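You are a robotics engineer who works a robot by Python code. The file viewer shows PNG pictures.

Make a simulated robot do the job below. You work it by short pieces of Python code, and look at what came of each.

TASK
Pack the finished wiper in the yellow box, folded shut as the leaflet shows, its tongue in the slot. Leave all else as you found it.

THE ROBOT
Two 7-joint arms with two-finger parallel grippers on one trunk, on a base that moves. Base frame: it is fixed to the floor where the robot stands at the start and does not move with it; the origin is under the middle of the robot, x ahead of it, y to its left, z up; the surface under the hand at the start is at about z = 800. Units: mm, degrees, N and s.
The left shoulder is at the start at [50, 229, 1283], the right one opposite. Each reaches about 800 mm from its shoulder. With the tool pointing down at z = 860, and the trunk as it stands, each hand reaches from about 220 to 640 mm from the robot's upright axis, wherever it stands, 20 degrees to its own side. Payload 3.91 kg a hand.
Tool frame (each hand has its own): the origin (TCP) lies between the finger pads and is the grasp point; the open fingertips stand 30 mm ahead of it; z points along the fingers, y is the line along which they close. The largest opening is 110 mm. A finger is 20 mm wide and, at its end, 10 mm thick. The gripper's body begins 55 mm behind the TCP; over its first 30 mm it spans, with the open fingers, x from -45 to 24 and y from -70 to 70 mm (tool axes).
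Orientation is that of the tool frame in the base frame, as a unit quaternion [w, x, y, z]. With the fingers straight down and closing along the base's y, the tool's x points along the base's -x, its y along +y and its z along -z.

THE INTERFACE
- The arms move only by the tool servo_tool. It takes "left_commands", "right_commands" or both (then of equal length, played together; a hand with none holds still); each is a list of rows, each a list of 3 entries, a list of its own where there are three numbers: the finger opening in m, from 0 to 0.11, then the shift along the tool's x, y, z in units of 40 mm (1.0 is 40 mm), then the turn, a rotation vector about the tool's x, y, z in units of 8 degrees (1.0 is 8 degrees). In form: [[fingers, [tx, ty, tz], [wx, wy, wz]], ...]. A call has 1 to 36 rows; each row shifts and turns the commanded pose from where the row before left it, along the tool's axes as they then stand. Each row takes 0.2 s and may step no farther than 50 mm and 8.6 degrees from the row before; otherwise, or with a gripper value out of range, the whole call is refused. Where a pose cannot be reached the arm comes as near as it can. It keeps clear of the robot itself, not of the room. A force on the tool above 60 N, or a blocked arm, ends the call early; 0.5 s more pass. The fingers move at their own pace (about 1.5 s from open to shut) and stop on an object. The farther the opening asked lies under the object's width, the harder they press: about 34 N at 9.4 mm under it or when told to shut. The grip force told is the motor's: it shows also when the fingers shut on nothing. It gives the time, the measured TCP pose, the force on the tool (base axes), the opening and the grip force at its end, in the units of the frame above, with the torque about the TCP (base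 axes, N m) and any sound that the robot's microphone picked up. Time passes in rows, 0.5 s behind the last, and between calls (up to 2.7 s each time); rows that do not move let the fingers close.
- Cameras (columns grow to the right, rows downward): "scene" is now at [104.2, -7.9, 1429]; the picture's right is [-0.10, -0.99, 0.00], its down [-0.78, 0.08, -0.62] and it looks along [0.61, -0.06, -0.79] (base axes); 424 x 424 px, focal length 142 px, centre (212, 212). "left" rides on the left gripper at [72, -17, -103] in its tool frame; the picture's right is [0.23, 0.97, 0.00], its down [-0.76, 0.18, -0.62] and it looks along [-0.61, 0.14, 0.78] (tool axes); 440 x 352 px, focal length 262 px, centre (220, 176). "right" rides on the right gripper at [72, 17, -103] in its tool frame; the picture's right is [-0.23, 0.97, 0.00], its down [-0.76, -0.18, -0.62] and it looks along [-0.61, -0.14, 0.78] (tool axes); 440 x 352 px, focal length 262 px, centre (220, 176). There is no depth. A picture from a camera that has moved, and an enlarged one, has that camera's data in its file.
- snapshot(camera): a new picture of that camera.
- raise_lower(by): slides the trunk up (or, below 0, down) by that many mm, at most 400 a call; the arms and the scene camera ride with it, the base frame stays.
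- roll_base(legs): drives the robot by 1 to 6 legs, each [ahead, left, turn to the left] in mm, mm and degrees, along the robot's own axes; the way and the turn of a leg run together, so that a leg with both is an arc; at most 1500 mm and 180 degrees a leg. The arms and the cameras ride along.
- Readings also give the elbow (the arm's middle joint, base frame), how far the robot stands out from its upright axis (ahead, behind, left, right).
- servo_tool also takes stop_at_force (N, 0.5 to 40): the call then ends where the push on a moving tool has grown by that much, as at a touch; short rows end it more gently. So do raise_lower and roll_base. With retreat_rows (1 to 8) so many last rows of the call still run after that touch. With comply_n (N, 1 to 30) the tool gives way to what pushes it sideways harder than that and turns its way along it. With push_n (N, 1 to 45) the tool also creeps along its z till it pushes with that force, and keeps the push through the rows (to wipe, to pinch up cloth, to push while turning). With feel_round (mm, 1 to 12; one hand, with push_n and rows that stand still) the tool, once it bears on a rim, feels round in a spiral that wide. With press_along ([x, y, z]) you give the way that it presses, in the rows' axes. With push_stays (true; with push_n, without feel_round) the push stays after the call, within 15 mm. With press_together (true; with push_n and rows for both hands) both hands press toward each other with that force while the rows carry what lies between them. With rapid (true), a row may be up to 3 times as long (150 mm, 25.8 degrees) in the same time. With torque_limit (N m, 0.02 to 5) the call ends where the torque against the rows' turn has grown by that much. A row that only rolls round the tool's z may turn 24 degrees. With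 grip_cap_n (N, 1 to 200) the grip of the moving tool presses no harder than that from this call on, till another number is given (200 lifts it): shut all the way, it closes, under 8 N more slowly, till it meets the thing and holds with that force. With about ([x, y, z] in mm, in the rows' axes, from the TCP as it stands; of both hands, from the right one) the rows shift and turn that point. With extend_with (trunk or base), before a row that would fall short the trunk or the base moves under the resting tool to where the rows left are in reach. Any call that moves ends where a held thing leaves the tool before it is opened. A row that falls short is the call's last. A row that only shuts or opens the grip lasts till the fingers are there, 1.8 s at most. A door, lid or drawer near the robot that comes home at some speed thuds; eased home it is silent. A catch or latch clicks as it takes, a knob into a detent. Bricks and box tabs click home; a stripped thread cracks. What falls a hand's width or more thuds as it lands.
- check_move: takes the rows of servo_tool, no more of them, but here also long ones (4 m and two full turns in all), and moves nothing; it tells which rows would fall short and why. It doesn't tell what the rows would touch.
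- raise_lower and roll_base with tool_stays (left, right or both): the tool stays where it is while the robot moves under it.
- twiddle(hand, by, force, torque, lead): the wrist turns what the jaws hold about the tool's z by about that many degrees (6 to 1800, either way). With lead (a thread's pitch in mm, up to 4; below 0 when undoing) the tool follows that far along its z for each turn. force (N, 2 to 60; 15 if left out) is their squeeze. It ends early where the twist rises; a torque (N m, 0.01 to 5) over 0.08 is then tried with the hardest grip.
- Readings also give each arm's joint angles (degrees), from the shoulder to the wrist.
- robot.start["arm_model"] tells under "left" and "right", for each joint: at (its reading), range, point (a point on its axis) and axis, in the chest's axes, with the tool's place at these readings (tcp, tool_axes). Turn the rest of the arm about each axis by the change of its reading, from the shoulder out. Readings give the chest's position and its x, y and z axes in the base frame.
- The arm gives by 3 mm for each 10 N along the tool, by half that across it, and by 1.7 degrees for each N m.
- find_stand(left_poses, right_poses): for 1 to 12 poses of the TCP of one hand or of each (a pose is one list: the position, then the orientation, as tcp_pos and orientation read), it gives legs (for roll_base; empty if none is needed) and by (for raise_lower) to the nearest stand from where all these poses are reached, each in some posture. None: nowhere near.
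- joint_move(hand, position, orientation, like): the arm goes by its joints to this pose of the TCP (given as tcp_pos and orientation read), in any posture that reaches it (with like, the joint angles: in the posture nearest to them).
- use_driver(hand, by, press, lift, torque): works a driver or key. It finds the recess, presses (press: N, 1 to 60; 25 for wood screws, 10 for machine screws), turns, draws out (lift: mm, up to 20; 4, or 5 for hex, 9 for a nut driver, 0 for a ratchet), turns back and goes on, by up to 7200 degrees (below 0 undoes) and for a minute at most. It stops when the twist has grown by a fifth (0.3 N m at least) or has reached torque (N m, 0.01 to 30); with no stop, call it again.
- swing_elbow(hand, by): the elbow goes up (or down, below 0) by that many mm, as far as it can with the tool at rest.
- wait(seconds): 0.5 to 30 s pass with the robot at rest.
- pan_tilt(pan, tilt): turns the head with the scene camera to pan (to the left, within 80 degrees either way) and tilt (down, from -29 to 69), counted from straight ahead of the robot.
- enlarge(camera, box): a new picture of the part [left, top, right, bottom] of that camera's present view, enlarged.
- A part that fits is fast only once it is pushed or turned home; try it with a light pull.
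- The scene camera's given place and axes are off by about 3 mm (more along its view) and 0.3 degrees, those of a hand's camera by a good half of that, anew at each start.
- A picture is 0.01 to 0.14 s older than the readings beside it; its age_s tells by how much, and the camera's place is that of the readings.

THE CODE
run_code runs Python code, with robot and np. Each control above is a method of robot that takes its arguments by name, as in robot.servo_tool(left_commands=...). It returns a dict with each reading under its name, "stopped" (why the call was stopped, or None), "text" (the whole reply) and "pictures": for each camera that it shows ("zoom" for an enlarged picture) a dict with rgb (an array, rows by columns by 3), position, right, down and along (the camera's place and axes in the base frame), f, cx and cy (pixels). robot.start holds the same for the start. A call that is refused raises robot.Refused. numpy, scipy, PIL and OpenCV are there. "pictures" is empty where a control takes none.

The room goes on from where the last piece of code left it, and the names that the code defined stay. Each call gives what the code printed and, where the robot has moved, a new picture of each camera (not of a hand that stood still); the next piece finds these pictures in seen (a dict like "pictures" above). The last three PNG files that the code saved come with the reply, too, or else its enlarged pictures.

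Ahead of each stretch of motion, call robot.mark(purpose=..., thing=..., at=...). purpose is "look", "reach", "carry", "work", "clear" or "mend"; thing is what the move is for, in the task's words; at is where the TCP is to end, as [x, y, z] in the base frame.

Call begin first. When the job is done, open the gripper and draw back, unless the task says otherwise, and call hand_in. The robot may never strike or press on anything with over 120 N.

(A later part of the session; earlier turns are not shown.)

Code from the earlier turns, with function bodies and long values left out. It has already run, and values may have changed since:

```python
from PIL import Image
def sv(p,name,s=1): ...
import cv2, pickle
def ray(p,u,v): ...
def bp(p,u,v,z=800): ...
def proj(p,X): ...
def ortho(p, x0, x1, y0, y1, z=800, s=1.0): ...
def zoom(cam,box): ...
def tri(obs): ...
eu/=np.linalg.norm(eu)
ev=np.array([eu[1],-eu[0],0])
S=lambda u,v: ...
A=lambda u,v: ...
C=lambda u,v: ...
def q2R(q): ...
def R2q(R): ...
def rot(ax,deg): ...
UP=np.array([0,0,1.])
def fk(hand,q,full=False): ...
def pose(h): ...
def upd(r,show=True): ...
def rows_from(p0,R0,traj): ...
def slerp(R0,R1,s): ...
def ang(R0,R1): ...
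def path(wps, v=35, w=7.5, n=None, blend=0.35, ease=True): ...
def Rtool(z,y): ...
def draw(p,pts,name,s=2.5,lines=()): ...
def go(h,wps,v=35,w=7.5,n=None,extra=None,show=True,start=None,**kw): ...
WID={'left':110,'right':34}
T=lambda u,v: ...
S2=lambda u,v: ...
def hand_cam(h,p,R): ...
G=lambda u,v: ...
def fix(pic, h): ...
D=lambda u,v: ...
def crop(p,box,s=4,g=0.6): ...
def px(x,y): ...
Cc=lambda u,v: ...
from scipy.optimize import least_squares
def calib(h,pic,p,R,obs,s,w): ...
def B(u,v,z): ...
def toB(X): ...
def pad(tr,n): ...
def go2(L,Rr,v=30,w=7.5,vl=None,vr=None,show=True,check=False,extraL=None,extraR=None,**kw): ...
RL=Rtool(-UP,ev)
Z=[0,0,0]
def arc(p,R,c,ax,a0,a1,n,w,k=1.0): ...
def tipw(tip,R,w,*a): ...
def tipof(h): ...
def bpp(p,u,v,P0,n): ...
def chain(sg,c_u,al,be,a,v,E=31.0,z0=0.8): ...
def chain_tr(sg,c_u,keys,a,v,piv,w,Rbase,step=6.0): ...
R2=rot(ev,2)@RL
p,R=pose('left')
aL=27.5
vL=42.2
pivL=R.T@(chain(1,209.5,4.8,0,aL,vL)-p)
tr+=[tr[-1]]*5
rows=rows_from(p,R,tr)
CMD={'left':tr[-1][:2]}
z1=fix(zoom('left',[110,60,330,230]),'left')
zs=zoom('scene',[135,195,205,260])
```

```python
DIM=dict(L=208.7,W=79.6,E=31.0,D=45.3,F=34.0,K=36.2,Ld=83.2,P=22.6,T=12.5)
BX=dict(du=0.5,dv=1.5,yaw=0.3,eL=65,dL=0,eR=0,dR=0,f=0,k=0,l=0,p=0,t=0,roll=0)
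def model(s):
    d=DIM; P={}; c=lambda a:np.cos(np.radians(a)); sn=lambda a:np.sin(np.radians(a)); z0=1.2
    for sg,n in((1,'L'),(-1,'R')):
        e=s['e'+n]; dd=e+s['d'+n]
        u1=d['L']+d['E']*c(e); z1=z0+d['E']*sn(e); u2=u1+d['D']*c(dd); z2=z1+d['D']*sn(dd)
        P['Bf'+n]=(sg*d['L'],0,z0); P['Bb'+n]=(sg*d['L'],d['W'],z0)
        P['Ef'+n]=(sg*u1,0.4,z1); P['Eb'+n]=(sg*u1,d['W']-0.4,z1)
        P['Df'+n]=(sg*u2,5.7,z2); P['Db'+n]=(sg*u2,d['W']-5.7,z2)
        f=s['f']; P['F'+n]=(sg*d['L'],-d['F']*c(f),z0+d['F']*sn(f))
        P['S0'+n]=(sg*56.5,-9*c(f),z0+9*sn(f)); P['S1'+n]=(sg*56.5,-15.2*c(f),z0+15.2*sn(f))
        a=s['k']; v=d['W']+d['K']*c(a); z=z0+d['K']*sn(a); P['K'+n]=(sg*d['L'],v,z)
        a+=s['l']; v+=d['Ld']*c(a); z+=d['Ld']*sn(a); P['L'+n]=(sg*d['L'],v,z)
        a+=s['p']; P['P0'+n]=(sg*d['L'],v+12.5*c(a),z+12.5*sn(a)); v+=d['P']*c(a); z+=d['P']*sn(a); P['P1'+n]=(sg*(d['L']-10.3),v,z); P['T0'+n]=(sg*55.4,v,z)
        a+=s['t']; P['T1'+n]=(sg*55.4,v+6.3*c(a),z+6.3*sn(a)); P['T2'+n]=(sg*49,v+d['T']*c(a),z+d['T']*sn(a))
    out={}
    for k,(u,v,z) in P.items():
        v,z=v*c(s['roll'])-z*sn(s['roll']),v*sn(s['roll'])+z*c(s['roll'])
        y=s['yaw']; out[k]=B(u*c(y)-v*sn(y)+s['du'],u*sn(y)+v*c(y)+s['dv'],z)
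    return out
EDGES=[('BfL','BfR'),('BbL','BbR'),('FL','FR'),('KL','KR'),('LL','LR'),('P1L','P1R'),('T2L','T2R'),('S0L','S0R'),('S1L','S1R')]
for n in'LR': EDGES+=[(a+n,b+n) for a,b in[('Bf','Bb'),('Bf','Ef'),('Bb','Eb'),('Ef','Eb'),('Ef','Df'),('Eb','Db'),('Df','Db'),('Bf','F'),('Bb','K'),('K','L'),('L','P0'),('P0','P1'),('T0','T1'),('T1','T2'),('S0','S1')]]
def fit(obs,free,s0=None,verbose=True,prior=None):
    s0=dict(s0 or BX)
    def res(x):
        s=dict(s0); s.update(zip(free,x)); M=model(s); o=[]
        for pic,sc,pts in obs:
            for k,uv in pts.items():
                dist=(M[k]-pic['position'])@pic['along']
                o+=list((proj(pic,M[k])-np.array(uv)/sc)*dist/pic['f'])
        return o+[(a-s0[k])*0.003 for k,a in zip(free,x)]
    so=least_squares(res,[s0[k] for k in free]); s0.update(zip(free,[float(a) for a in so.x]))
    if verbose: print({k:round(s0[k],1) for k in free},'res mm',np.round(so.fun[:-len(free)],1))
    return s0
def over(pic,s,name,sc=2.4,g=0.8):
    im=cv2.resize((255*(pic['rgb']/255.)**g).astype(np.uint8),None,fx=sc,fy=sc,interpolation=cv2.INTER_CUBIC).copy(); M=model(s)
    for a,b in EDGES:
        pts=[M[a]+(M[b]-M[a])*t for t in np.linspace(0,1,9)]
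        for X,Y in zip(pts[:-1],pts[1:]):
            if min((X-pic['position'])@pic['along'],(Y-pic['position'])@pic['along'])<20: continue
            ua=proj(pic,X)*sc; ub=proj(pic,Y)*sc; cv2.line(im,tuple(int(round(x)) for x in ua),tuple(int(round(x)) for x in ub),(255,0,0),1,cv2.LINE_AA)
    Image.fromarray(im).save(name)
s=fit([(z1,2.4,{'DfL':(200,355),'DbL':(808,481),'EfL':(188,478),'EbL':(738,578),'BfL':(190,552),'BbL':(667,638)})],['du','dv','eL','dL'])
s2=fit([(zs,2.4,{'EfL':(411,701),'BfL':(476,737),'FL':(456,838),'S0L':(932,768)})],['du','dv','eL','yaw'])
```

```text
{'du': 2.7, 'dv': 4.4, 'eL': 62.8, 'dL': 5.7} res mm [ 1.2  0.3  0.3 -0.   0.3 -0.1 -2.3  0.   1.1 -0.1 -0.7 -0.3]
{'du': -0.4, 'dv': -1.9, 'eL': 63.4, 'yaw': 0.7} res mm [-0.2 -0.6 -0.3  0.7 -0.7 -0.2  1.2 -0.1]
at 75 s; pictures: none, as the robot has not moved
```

```python
p,R=pose('left'); t0=tipof('left')
R3=rot(ev,-30)@RL; t1=B(285,43,12)
wps=[tipw(t0+(t1-t0)*s,slerp(R,R3,s),90) for s in np.linspace(0,1,7)]
tr=[(p,R,90)]+path(wps,w=7.5)
robot.mark(purpose="reach",thing="left end wall of the box",at=[float(x) for x in tr[-1][0]])
r=upd(robot.servo_tool(left_commands=rows_from(p,R,tr))); WID['left']=90
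print(toB(tipof('left')))
z1=fix(zoom('left',[110,60,330,230]),'left'); sv(z1,'a.png',2.4)
zs=zoom('scene',[135,205,205,260]); sv(zs,'c.png',2.4)
```

```text
t 78.4 stopped: None
  left [1115.0, 238.7, 834.8] F [0.3, 0.2, -0.6] M [0.01, 0.0, 0.01] w 90.2 g 0.0 q [36.0, 50.9, -58.7, 71.5, 96.8, -62.6, -87.4]
  right [818.5, 192.6, 831.4] F [-0.7, -0.4, 8.0] M [0.08, 0.01, 0.02] w 21.8 g 33.9 q [38.6, -1.0, -54.0, 62.0, 29.6, -88.0, -43.8]
  | left joints allow a turn about the tool's z of: [80.0, -260.0]
[283.1  43.8   8.9]
at 78 s; pictures: scene, left, a.png, c.png
```

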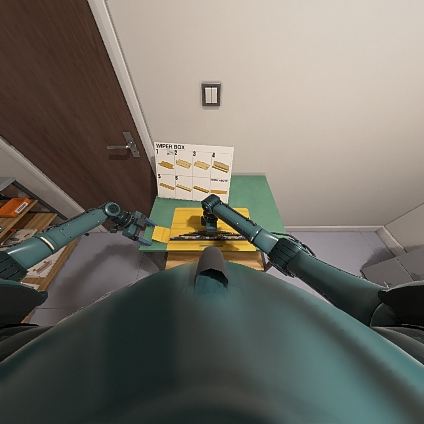

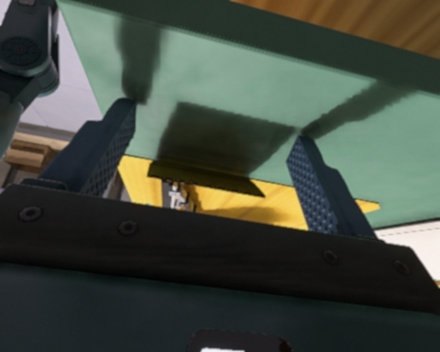

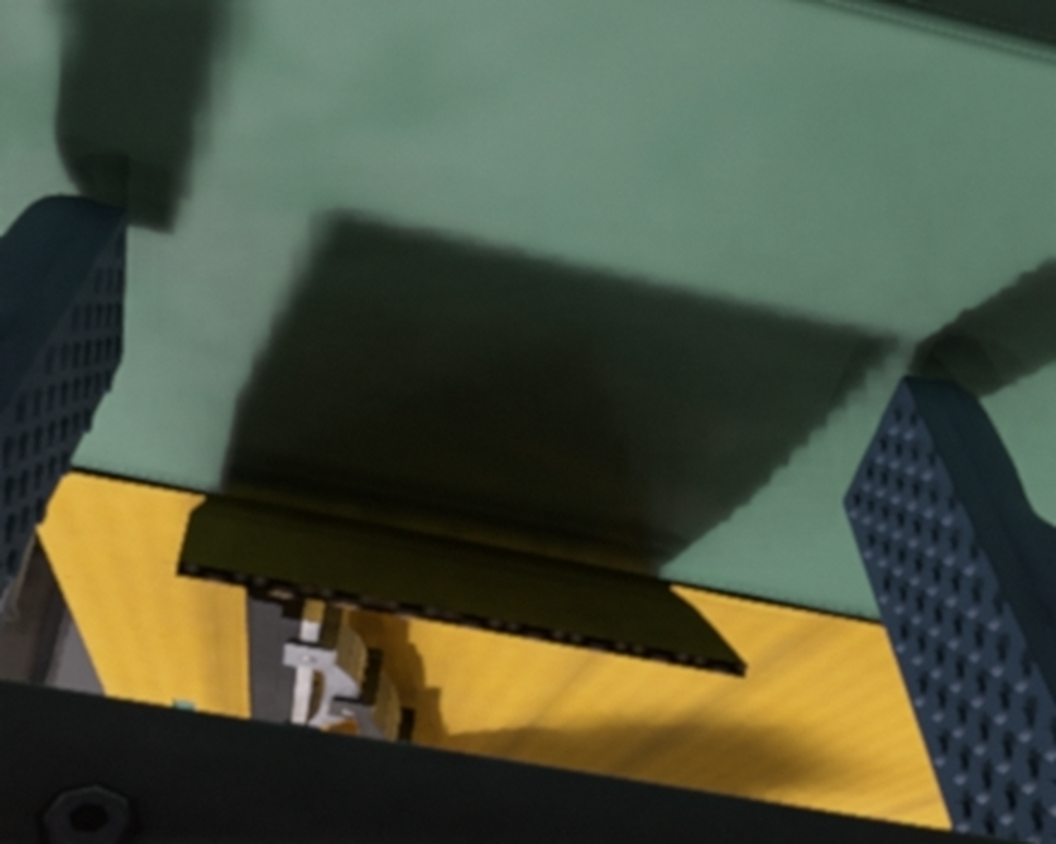

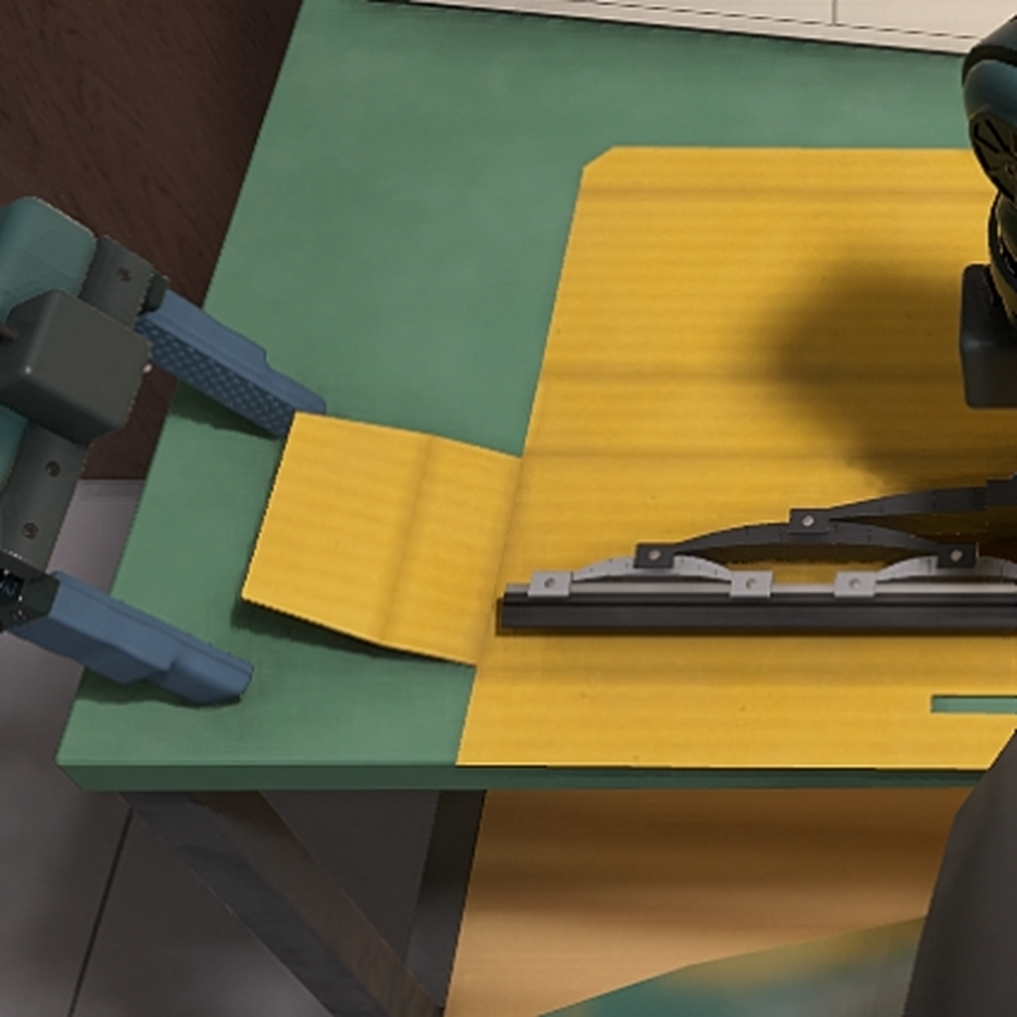

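```python
s=fit([(z1,2.4,{'DfL':(178,574),'DbL':(745,675),'FL':(72,473)})],['du','dv','eL'],dict(BX,eL=30))
s2=fit([(zs,2.4,{'DfL':(242,597),'DbL':(296,412),'EfL':(381,645),'EbL':(434,436),'BfL':(476,663),'BbL':(521,458),'FL':(457,765),'P0L':(583,167),'P1L':(613,147)})],['du','dv','eL','dL','yaw'],dict(BX,eL=30))
```

```text
{'du': -7.8, 'dv': 6.9, 'eL': 27.0} res mm [ 4.2  0.7  1.6  0.4 -6.2  2. ]
{'du': -1.0, 'dv': -0.7, 'eL': 27.2, 'dL': 3.3, 'yaw': 0.5} res mm [-0.  -0.5 -0.1  0.4  0.2 -0.3 -0.5  0.1  0.4  0.7  0.1 -0.4 -0.2 -0.5
 -0.   0.2  0.1  0.4]
at 78 s; pictures: none, as the robot has not moved
```

```python
robot.mark(purpose="work",thing="wiper",at=[float(x) for x in B(-17,60.5,31.5)])
pr_,Rr_=pose('right'); pl,Rl=pose('left')
def corner(X,R,w,sx=-10,*a): return (np.array(X)-R@np.array([sx,0,30.]),R,w)+tuple(a)
R4=rot(ev,-38)@RL
trR=[(pr_+[0,0,3],Rr_,0),(pr_+[0,0,5],Rr_,0),(pr_+[0,0,5]-5*eu,Rr_,0),(pr_+[0,0,5]-11*eu,Rr_,0),(pr_+[0,0,5]-16*eu,Rr_,0),(pr_+[0,0,3]-16*eu,Rr_,0),(pr_+[0,0,2]-16*eu,Rr_,0)]
trL=path([(pl,Rl,24),corner(B(270,43,17),R4,24)],n=7)
r=upd(robot.servo_tool(left_commands=rows_from(pl,Rl,trL),right_commands=rows_from(pr_,Rr_,trR))); WID['left']=24
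r=upd(robot.servo_tool(right_commands=[[0,Z,Z]]*5,push_n=20,push_stays=True))
print(toB(pose('right')[0]),toB(tipof('left')))
zs=zoom('scene',[135,205,205,260]); sv(zs,'c.png',2.4)
```

```text
t 80.1 stopped: None
  left [1113.3, 241.6, 833.0] F [-0.1, -0.3, 0.1] M [-0.02, -0.02, -0.02] w 24.2 g 0.1 q [33.6, 49.4, -55.0, 66.5, 104.7, -64.7, -96.0]
  right [802.6, 191.3, 831.3] F [1.0, 0.2, 3.1] M [0.04, -0.07, 0.02] w 21.8 g 34.1 q [37.7, 1.6, -53.5, 65.0, 30.2, -88.8, -44.3]
  | left joints allow a turn about the tool's z of: [70.0, -270.0]
  | right joints allow a turn about the tool's z of: [130.0, -140.0]
t 81.2 stopped: None
  left [1112.5, 240.8, 834.8] F [0.5, -0.1, -1.1] M [0.03, -0.04, 0.03] w 24.2 g 0.0 q [33.6, 49.5, -55.0, 66.6, 104.7, -64.7, -95.8]
  right [802.7, 191.3, 831.1] F [-3.3, 3.7, 19.0] M [0.18, 0.07, -0.04] w 21.8 g 33.8 q [37.8, 1.4, -53.5, 64.4, 30.2, -88.7, -44.5]
  | right joints allow a turn about the tool's z of: [130.0, -140.0]
[-17.1  60.6  31.1] [277.6  41.5  11.2]
at 81 s; pictures: scene, right, left, c.png
```

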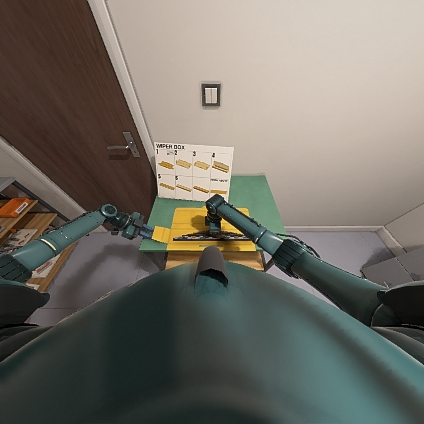

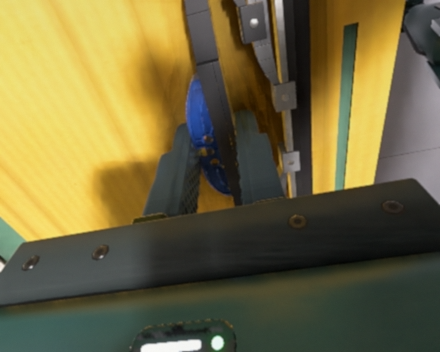

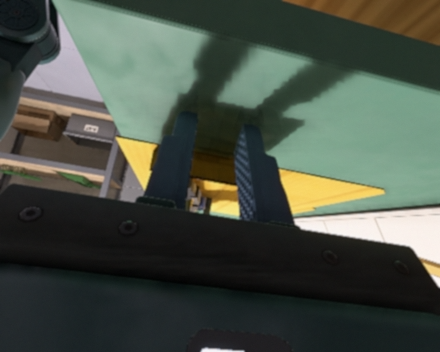

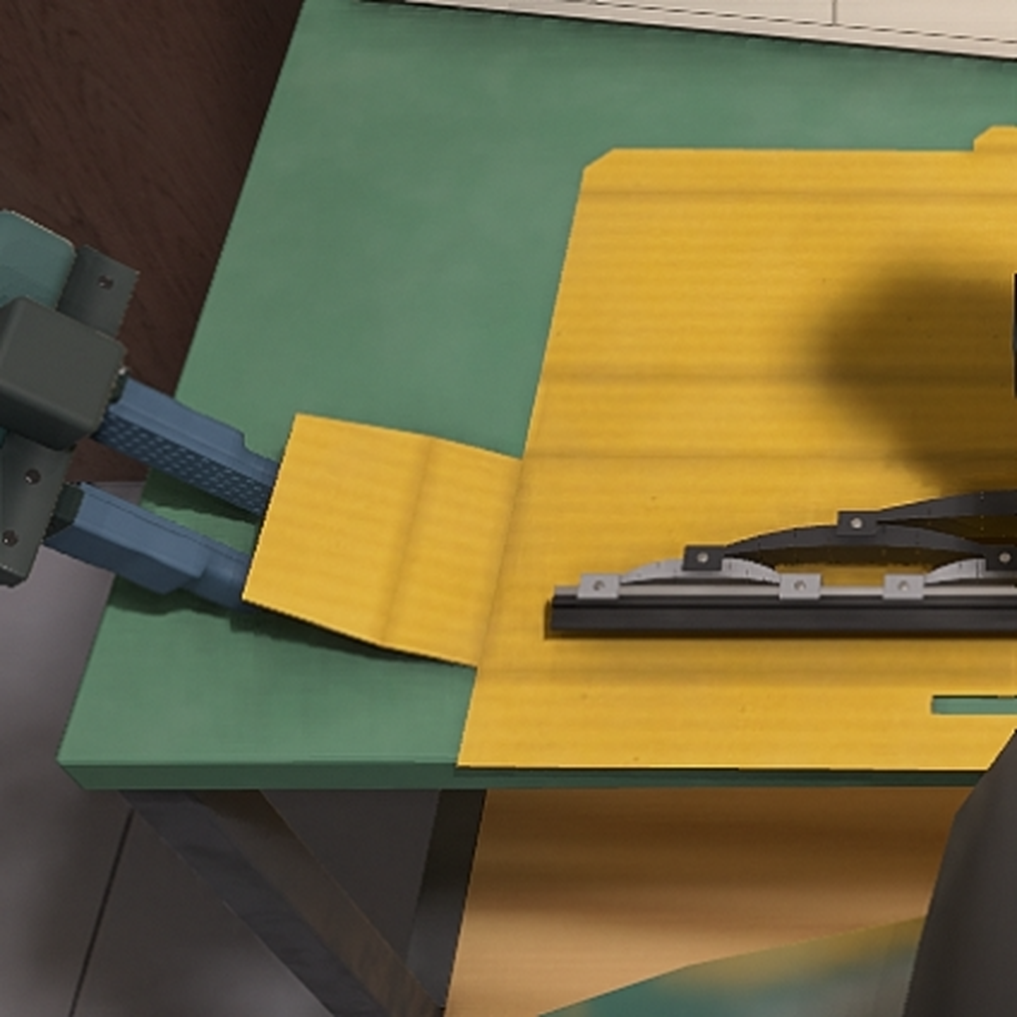

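```python
def polar_tr(sg,c_u,keys,v,w,Rbase,step=6.0,dl=6.0,z0=0.8):
    out=[]
    for k0,k1 in zip(keys[:-1],keys[1:]):
        k0=np.array(k0,float);k1=np.array(k1,float); d=k1-k0
        n=int(np.ceil(max(np.hypot(d[0],np.radians(d[1])*(k0[0]+k1[0])/2)/dl,abs(d[2])/step,0.01)))
        for s in np.linspace(0,1,n+1)[1:]:
            rr,th,le=k0+s*d; R=rot(ev,sg*le)@Rbase
            out.append(corner(B(sg*(c_u+rr*np.cos(np.radians(th))),v,z0+rr*np.sin(np.radians(th))),R,w))
    return out
def cornerB(h,sx=-10):
    p,R=pose(h); return toB(p+R@np.array([sx,0,30.]))
def polar(h,sg,c_u):
    c=cornerB(h); du=sg*c[0]-c_u; return round(np.hypot(du,c[2]-0.8),1),round(np.degrees(np.arctan2(c[2]-0.8,du)),1)
p,R=pose('left'); print(polar('left',1,209.5))
robot.mark(purpose="work",thing="left end wall of the box",at=[float(x) for x in B(205,42,50)])
tr=polar_tr(1,209.5,[(62.4,15.3,-38),(52,38,-36),(40,60,-30),(29,85,-20),(26,110,-12),(26,130,-7)],42,24,RL)
tr+=[tr[-1]]*5
r=upd(robot.servo_tool(left_commands=rows_from(p,R,tr))); CMD['left']=tr[-1][:2]
print(polar('left',1,209.5))
zs=zoom('scene',[135,205,205,260]); sv(zs,'c.png',2.4)
```

```text
(np.float64(62.4), np.float64(15.3))
t 86.5 stopped: None
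  left [1021.8, 231.3, 849.8] F [0.3, 1.1, 0.4] M [0.03, 0.02, -0.03] w 24.2 g 0.1 q [46.0, 41.9, -72.2, 87.5, 63.6, -70.8, -46.9]
  right [802.9, 190.9, 831.1] F [-3.3, 2.7, 17.9] M [0.15, 0.08, 0.0] w 21.8 g 33.8 q [37.9, 1.3, -53.5, 64.3, 30.2, -88.6, -44.5]
  | left joints allow a turn about the tool's z of: [130.0, -260.0]
(np.float64(27.4), np.float64(131.9))
at 87 s; pictures: scene, left, c.png
```

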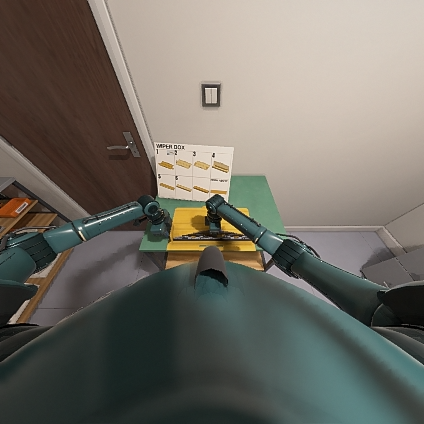

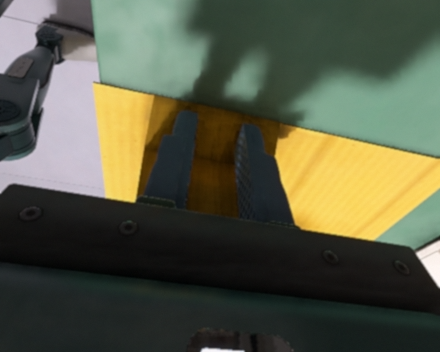

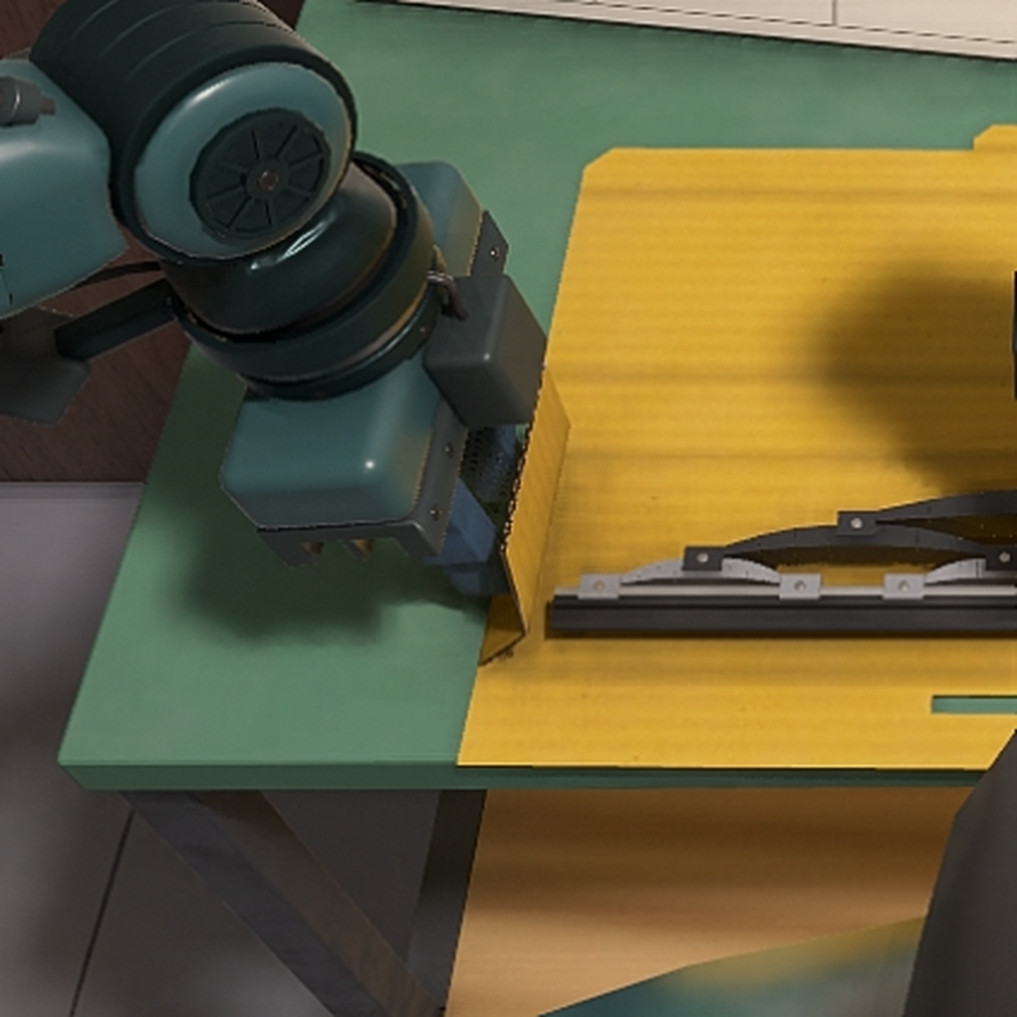

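```python
s2=fit([(zs,2.4,{'DfL':(503,548),'DbL':(546,366),'EfL':(527,632),'EbL':(570,424),'BfL':(479,664),'FL':(457,766),'P0L':(583,168),'P1L':(613,148)})],['du','dv','eL','dL','yaw'],dict(BX,eL=130))
```

```text
{'du': -1.1, 'dv': -0.6, 'eL': 133.7, 'dL': -40.8, 'yaw': 0.5} res mm [ 0.6  0.4 -0.6 -0.7  0.3  0.3 -0.3  0.1 -0.3  0.3  0.1 -0.9  0.1  0.2
  0.2  0.3]
at 87 s; pictures: none, as the robot has not moved
```

```python
p,R=pose('left')
robot.mark(purpose="reach",thing="left end flap of the box",at=[float(x) for x in B(288,42,60)])
tr=path([(p,R,24),corner(B(222,42,22),rot(ev,-16)@RL,24),corner(B(266,42,38),rot(ev,-28)@RL,24)],v=12,w=5)
r=upd(robot.servo_tool(left_commands=rows_from(p,R,tr))); CMD['left']=tr[-1][:2]
print(cornerB('left'))
zs=zoom('scene',[135,205,205,260]); sv(zs,'c.png',2.4)
```

```text
t 89.0 stopped: None
  left [1107.6, 239.6, 858.8] F [0.3, -0.1, -0.5] M [0.04, 0.03, 0.0] w 24.2 g 0.1 q [39.2, 53.7, -61.9, 78.0, 94.6, -62.6, -80.5]
  right [803.0, 190.8, 831.1] F [-3.5, 3.7, 17.5] M [0.11, 0.1, 0.04] w 21.8 g 33.1 q [37.9, 1.3, -53.5, 64.3, 30.2, -88.6, -44.5]
  | left joints allow a turn about the tool's z of: [90.0, -250.0]
[268.1  42.1  37. ]
at 89 s; pictures: scene, left, c.png
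```

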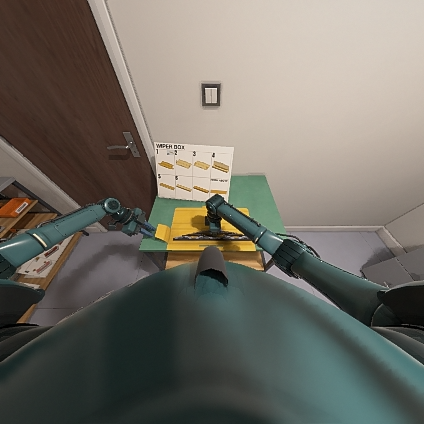

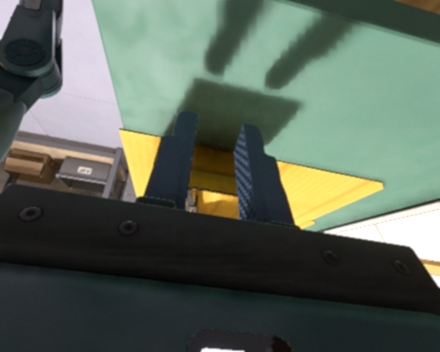

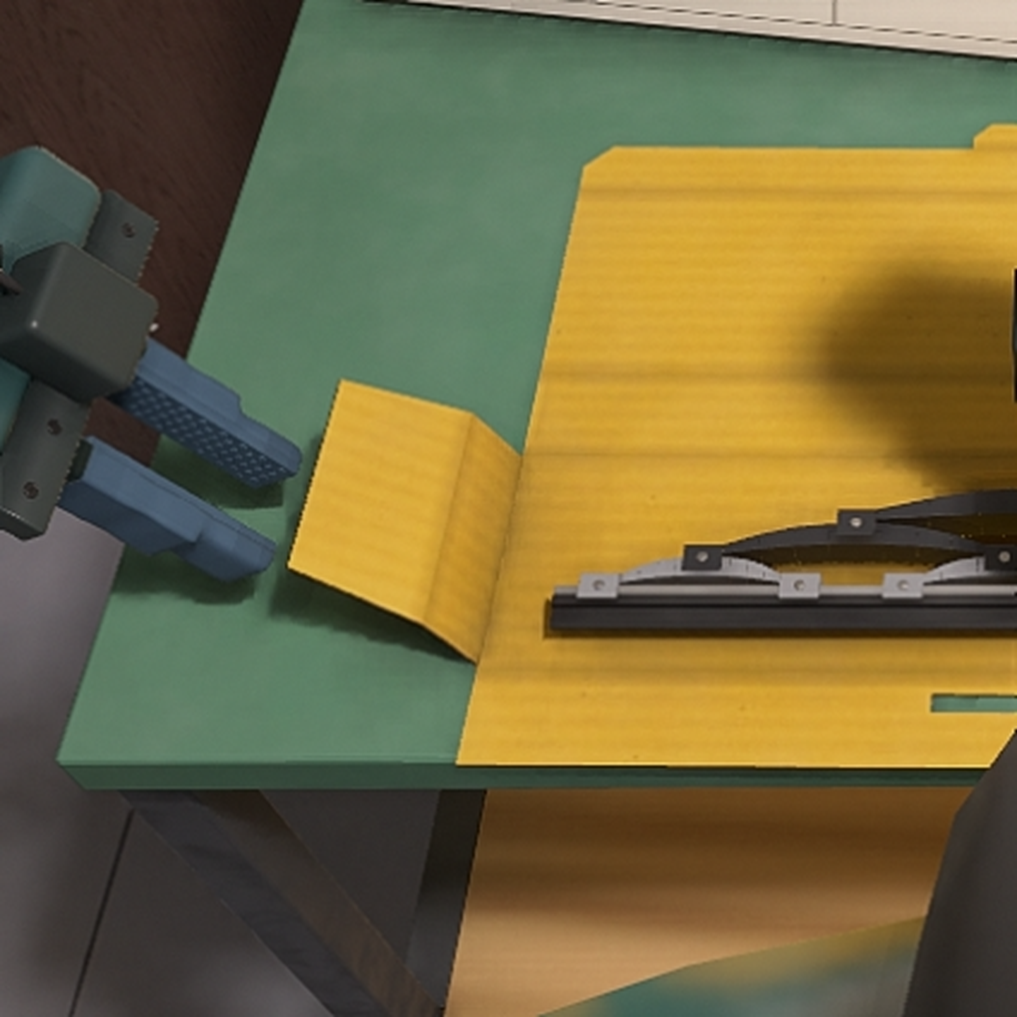

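```python
s2=fit([(zs,2.4,{'DfL':(288,566),'DbL':(342,380),'EfL':(423,622),'EbL':(473,413),'BfL':(476,662),'BbL':(521,457),'FL':(457,765),'P0L':(583,167),'P1L':(613,147)})],['du','dv','eL','dL','yaw'],dict(BX,eL=80,dL=-40))
```

```text
{'du': -1.0, 'dv': -0.8, 'eL': 71.6, 'dL': -33.9, 'yaw': 0.5} res mm [ 0.1 -0.4 -0.5  0.   0.3 -0.  -0.  -0.2  0.3  0.8  0.1 -0.1 -0.3 -0.8
 -0.   0.3  0.   0.5]
at 89 s; pictures: none, as the robot has not moved
```

```python
p,R=pose('left'); print(polar('left',1,209.5))
robot.mark(purpose="work",thing="left end flap of the box",at=[float(x) for x in B(160,42,52)])
tr=polar_tr(1,209.5,[(68.9,31.7,-28),(65.5,48,-32),(67,70,-32),(69,100,-24),(69,135,-10),(67.5,152,-4),(65,159.5,-2)],42,24,RL,dl=7)
tr+=[tr[-1]]*2
r=upd(robot.servo_tool(left_commands=rows_from(p,R,tr))); CMD['left']=tr[-1][:2]
print(cornerB('left'),toB(tr[-1][0]),toB(pose('left')[0]))
zs=zoom('scene',[145,205,215,260]); sv(zs,'c.png',2.4)
```

```text
(np.float64(68.9), np.float64(31.7))
t 94.4 stopped: None
  left [976.2, 226.4, 852.4] F [-1.0, 0.2, 0.5] M [0.04, 0.03, 0.01] w 24.0 g 0.1 q [50.3, 34.6, -77.4, 87.1, 59.4, -76.1, -37.6]
  right [803.0, 191.4, 831.7] F [-2.8, 2.7, 17.5] M [0.11, 0.18, -0.01] w 21.8 g 34.2 q [38.0, 1.2, -53.5, 64.3, 30.1, -88.7, -44.4]
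  | left joints allow a turn about the tool's z of: [140.0, -250.0]
[148.   42.7  22.8] [159.7  42.   53.2] [159.   42.6  52.4]
at 94 s; pictures: scene, left, c.png
```

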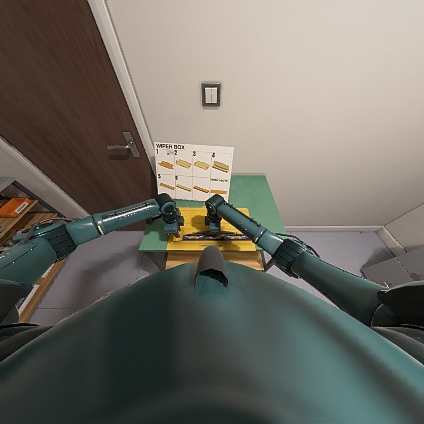

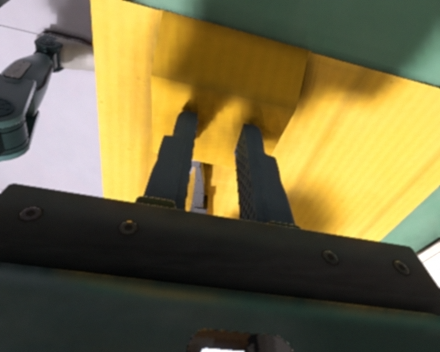

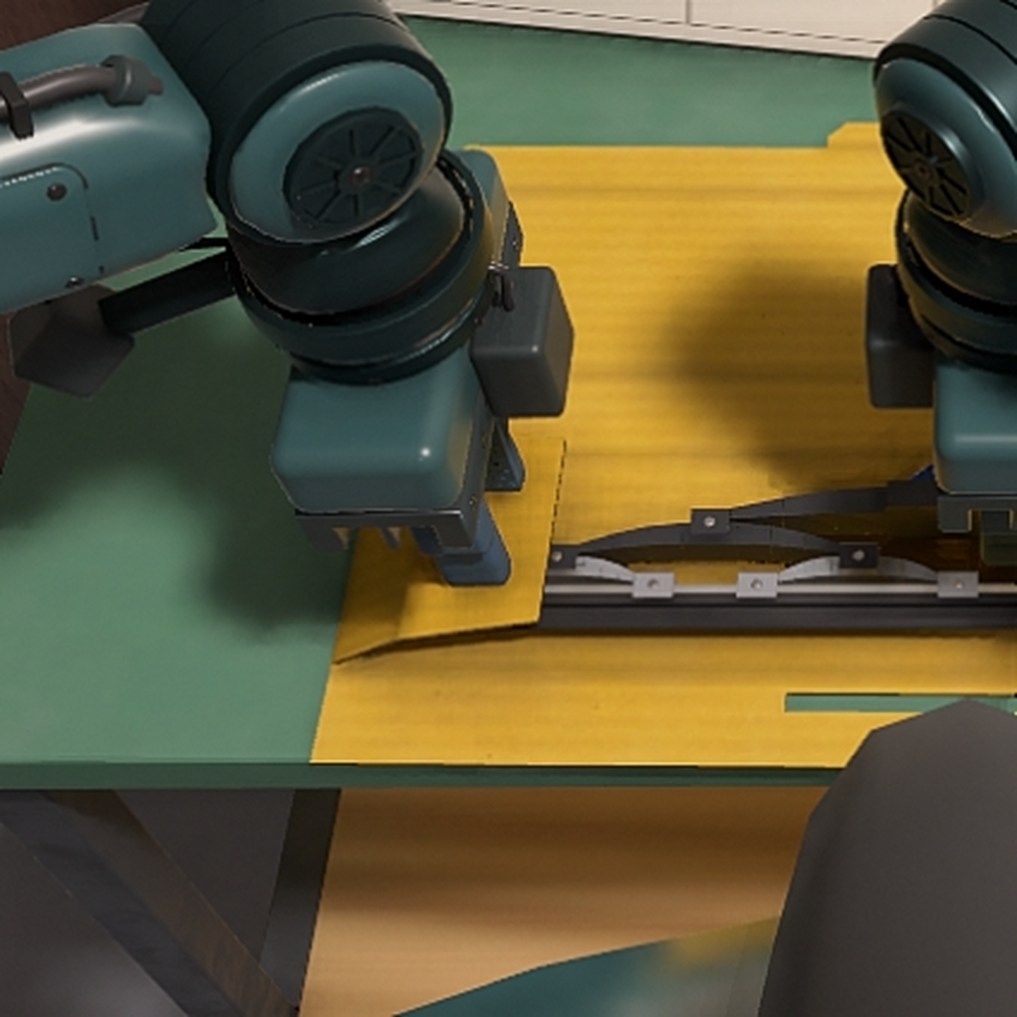

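```python
s2=fit([(zs,2.4,{'DfL':(541,621),'DbL':(565,439),'EfL':(402,638),'BfL':(332,663),'FL':(310,763),'S0L':(785,694)})],['du','dv','eL','dL'],dict(BX,eL=145,dL=30,yaw=0.5))
def drag_tr(sg,c_u,keys,a,v,w,Rbase,step=7):
    out=[]
    for k0,k1 in zip(keys[:-1],keys[1:]):
        k0=np.array(k0,float);k1=np.array(k1,float); d=k1-k0; n=int(np.ceil(abs(d[0])/step))
        for s in np.linspace(0,1,n+1)[1:]:
            al,ab,le=k0+s*d; R=rot(ev,sg*le)@Rbase
            X=chain(sg,c_u,al,ab-al,a,v)+UP*1.0
            out.append(corner(X,R,w,10))
    return out
p,R=pose('left'); print(cornerB('left',10))
tr=drag_tr(1,209.5,[(145,176,-2),(130,186,-2),(115,190,-2),(90,194,-2),(60,190,-2),(42,188,-2)],16.5,42,24,RL)
print(np.array([toB(t[0]+t[1]@np.array([10,0,30])) for t in tr]))
```

```text
{'du': -0.5, 'dv': -0.6, 'eL': 149.3, 'dL': 24.9} res mm [-0.5 -0.3  0.4  0.3 -0.5  1.  -0.7  0.2 -0.4 -0.4  1.7 -1.1]
[167.9  42.6  22.1]
[[169.3  42.   21.9]
 [171.1  42.   23. ]
 [173.2  42.   23.8]
 [175.4  42.   25.1]
 [177.7  42.   26.2]
 [180.1  42.   27. ]
 [183.3  42.   28. ]
 [186.7  42.   28.6]
 [190.   42.   28.9]
 [193.5  42.   28.8]
 [196.7  42.   28.9]
 [199.8  42.   28.6]
 [202.9  42.   28. ]
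 [205.9  42.   27. ]
 [208.8  42.   25.8]
 [211.4  42.   24.2]
 [213.9  42.   22.4]
 [216.2  42.   20.2]]
at 94 s; pictures: none, as the robot has not moved
```

```python
robot.mark(purpose="work",thing="left end flap of the box",at=[float(x) for x in tr[-1][0]])
tr+=[tr[-1]]*2
r=upd(robot.servo_tool(left_commands=rows_from(p,R,tr))); CMD['left']=tr[-1][:2]
print(cornerB('left',10))
zs=zoom('scene',[140,205,210,260]); sv(zs,'c.png',2.4)
```

```text
t 98.5 stopped: None
  left [1025.7, 232.6, 851.6] F [0.5, -0.1, -0.8] M [-0.01, 0.03, 0.01] w 24.1 g 0.0 q [49.2, 40.9, -76.2, 88.0, 61.7, -74.3, -43.3]
  right [803.1, 191.3, 831.7] F [-3.3, 2.1, 18.9] M [0.15, 0.1, 0.0] w 21.8 g 33.8 q [37.9, 1.3, -53.5, 64.4, 30.1, -88.6, -44.5]
  | left joints allow a turn about the tool's z of: [130.0, -260.0]
[217.8  41.1  21.3]
at 99 s; pictures: scene, left, c.png
```

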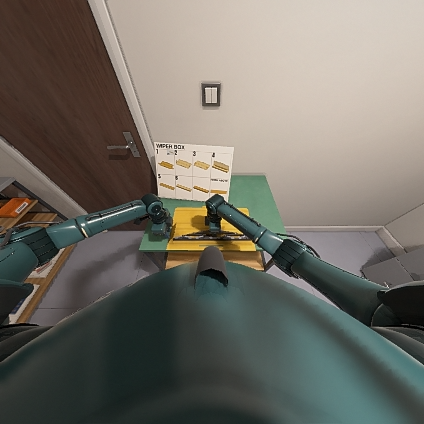

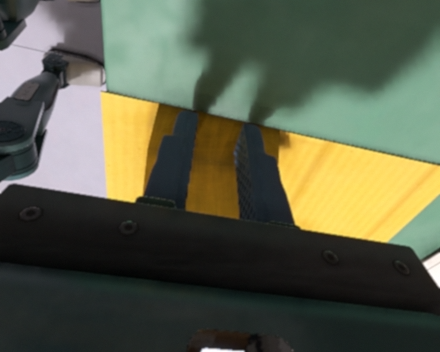

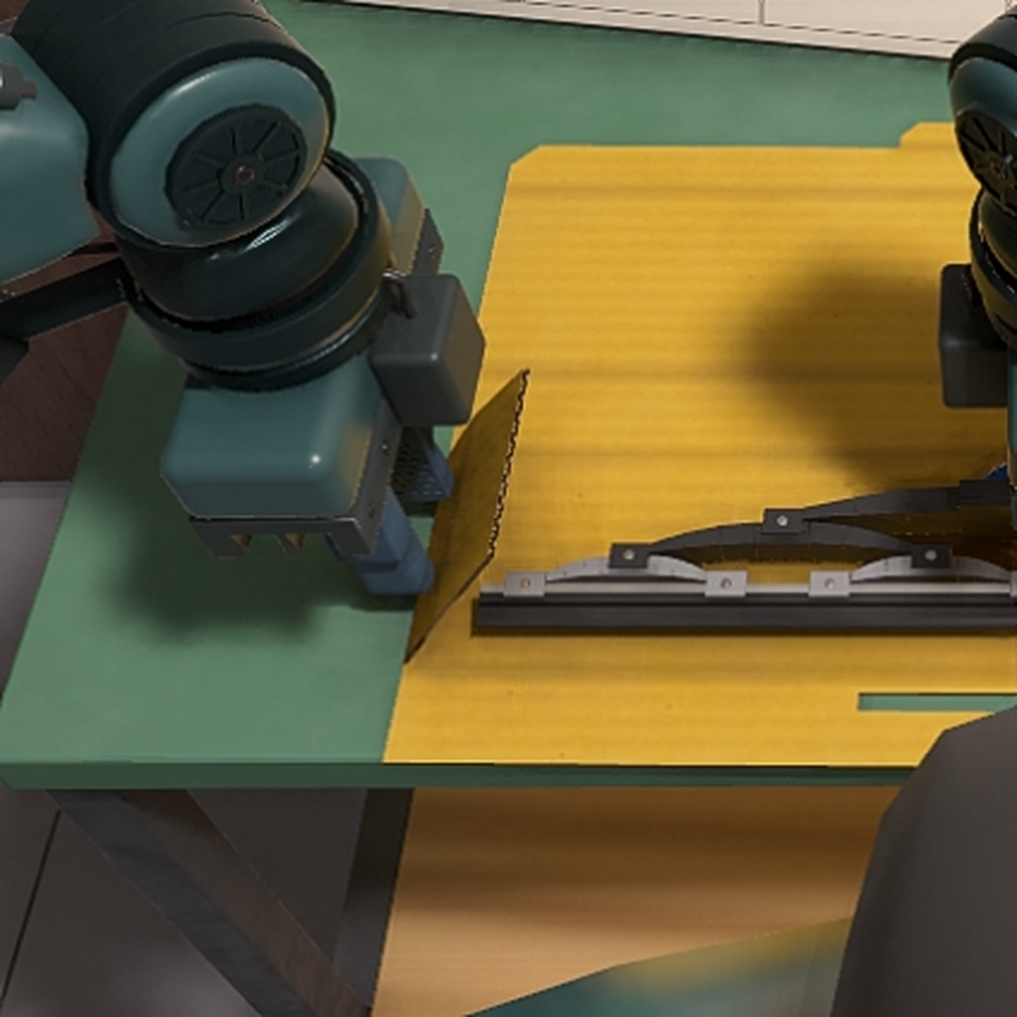

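```python
s2=fit([(zs,2.4,{'DfL':(493,553),'DbL':(527,370),'BfL':(407,663),'FL':(383,763),'S0L':(859,693),'P0L':(511,165)})],['du','dv','eL','dL'],dict(BX,eL=120,dL=5,yaw=0.5))
p,R=pose('left')
R5=rot(ev,6)@RL
robot.mark(purpose="mend",thing="left end flap of the box",at=[float(x) for x in B(214,42,116)])
tr=path([(p,R,24),tipw(B(232,42,35),rot(ev,-6)@RL,24),tipw(B(243,42,84),RL,24),tipw(B(222,42,87),R5,24)],v=16)
r=upd(robot.servo_tool(left_commands=rows_from(p,R,tr))); CMD['left']=tr[-1][:2]
print(toB(tipof('left')))
zs=zoom('scene',[140,205,210,260]); sv(zs,'c.png',2.4)
z1=fix(zoom('left',[110,60,330,230]),'left'); sv(z1,'a.png',2)
```

```text
{'du': -0.8, 'dv': -0.6, 'eL': 119.3, 'dL': 6.5} res mm [-0.2  0.4  0.2 -0.3 -1.1  0.2 -0.  -0.4  1.7 -0.8 -0.6  0.8]
t 100.7 stopped: None
  left [1033.7, 231.9, 916.4] F [0.5, -0.1, 0.4] M [0.03, 0.04, 0.0] w 24.1 g 0.0 q [56.7, 42.5, -77.3, 95.9, 61.4, -87.2, -36.9]
  right [803.2, 191.3, 831.7] F [-3.4, 2.3, 19.6] M [0.12, 0.08, 0.0] w 21.8 g 34.0 q [37.9, 1.3, -53.4, 64.4, 30.1, -88.7, -44.5]
  | left joints allow a turn about the tool's z of: [140.0, -260.0]
[219.9  42.5  86.6]
at 101 s; pictures: scene, left, c.png, a.png
```

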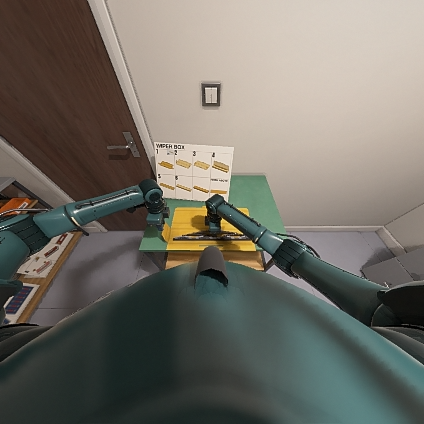

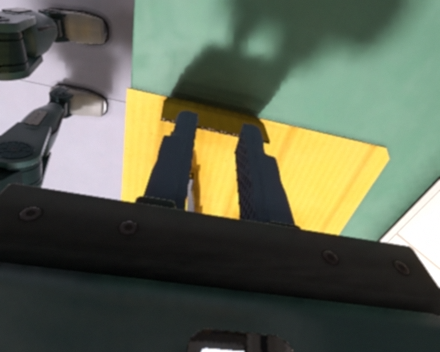

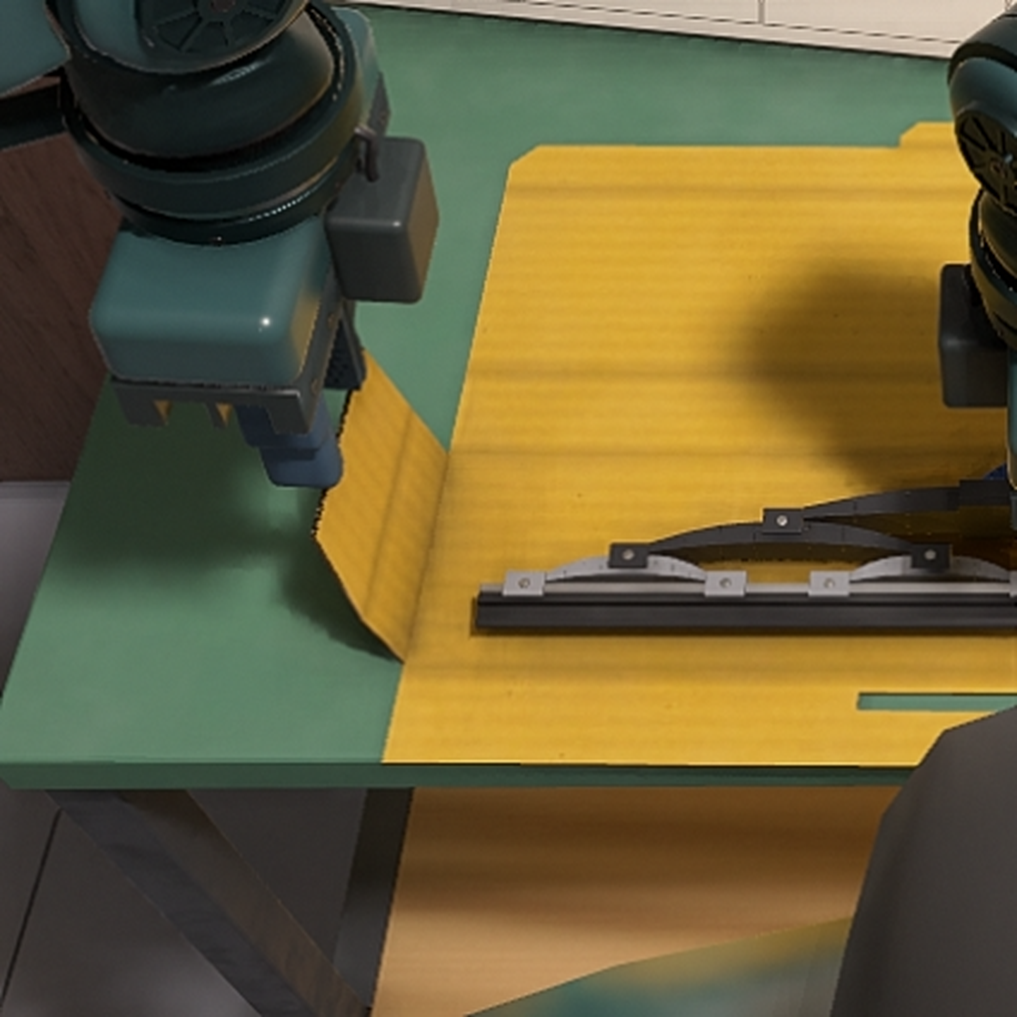

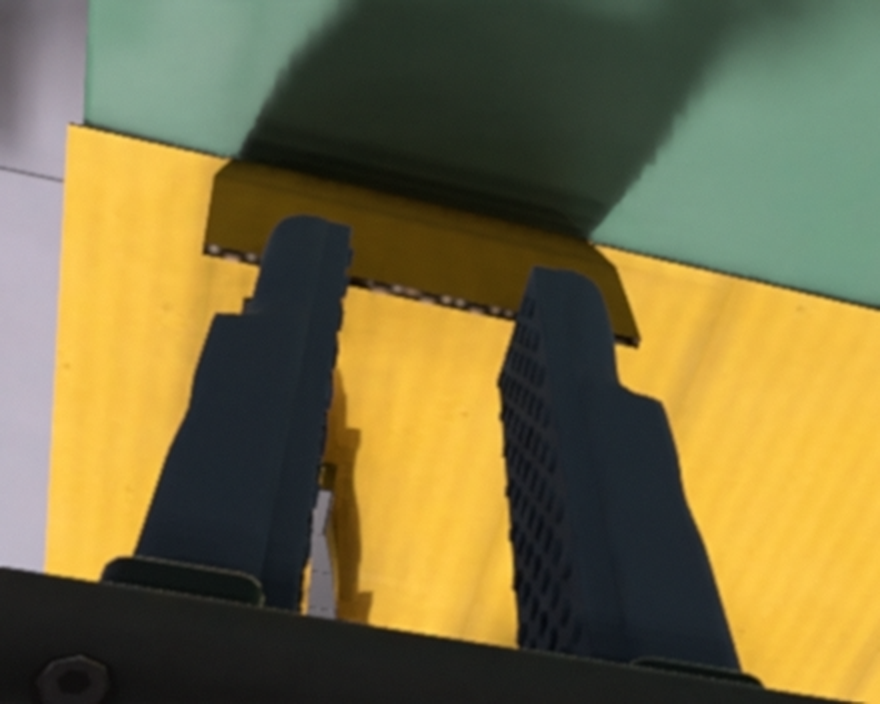

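```python
s2=fit([(zs,2.4,{'DfL':(316,539),'EfL':(362,621),'EbL':(409,402),'BfL':(404,661),'BbL':(449,456),'FL':(383,762),'S0L':(858,693),'P0L':(511,165)})],['du','dv','eL','dL'],dict(BX,eL=80,dL=5,yaw=0.5))
print(toB(model(s2)['DfL']))
s=fit([(z1,2,{'DfL':(205,252),'DbL':(640,346),'EfL':(215,176),'EbL':(612,263),'FL':(67,124)})],['du','dv','eL','dL'],dict(BX,eL=80,dL=5,yaw=0.5))
print(toB(model(s)['DfL']),toB(model(s)['DbL']))
```

```text
{'du': -0.7, 'dv': -0.5, 'eL': 79.1, 'dL': 6.9} res mm [-0.  -1.5 -0.1 -0.6  0.2  2.5 -0.3  0.6 -0.6 -0.3 -0.2 -0.3  1.9 -1.
 -0.8  0.5]
[216.9   7.1  76.8]
{'du': 0.4, 'dv': 2.9, 'eL': 77.0, 'dL': 8.9} res mm [-0.2 -0.2 -0.4  0.1 -0.2 -0.5  0.8  0.7  0.1  0. ]
[219.3  10.5  76.6] [218.7  78.7  76.6]
at 101 s; pictures: none, as the robot has not moved
```

```python
p,R=pose('left')
piv=np.array([-4,0,30.])
robot.mark(purpose="work",thing="left end flap of the box",at=[float(x) for x in B(182,42,66)])
first=(chain(1,209.5,78,8,45.3,42.5)-R5@piv,R5,24)
tr=path([(p,R,24),first],v=5)+chain_tr(1,209.5,[(78,8,6),(70,33,6),(66,60,10),(66,90,12),(64,106,6)],45.3,42.5,piv,24,RL,7)
tr+=[tr[-1]]*1
r=upd(robot.servo_tool(left_commands=rows_from(p,R,tr))); CMD['left']=tr[-1][:2]
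print(toB(tipof('left')),toB(pose('left')[0]),toB(tr[-1][0]))
zs=zoom('scene',[140,205,210,260]); sv(zs,'c.png',2.4)
```

```text
t 105.6 stopped: None
  left [997.3, 228.4, 866.5] F [-1.0, -0.5, 1.0] M [0.0, -0.01, 0.03] w 24.2 g 0.0 q [52.9, 35.2, -79.4, 89.1, 56.5, -82.8, -35.1]
  right [803.2, 191.2, 831.7] F [-2.2, 1.7, 19.3] M [0.13, 0.11, -0.01] w 21.8 g 33.5 q [37.9, 1.3, -53.4, 64.4, 30.1, -88.6, -44.5]
  | left joints allow a turn about the tool's z of: [140.0, -250.0]
[183.1  42.8  36.6] [180.2  42.6  66.5] [179.3  42.5  66.8]
at 106 s; pictures: scene, left, c.png
```

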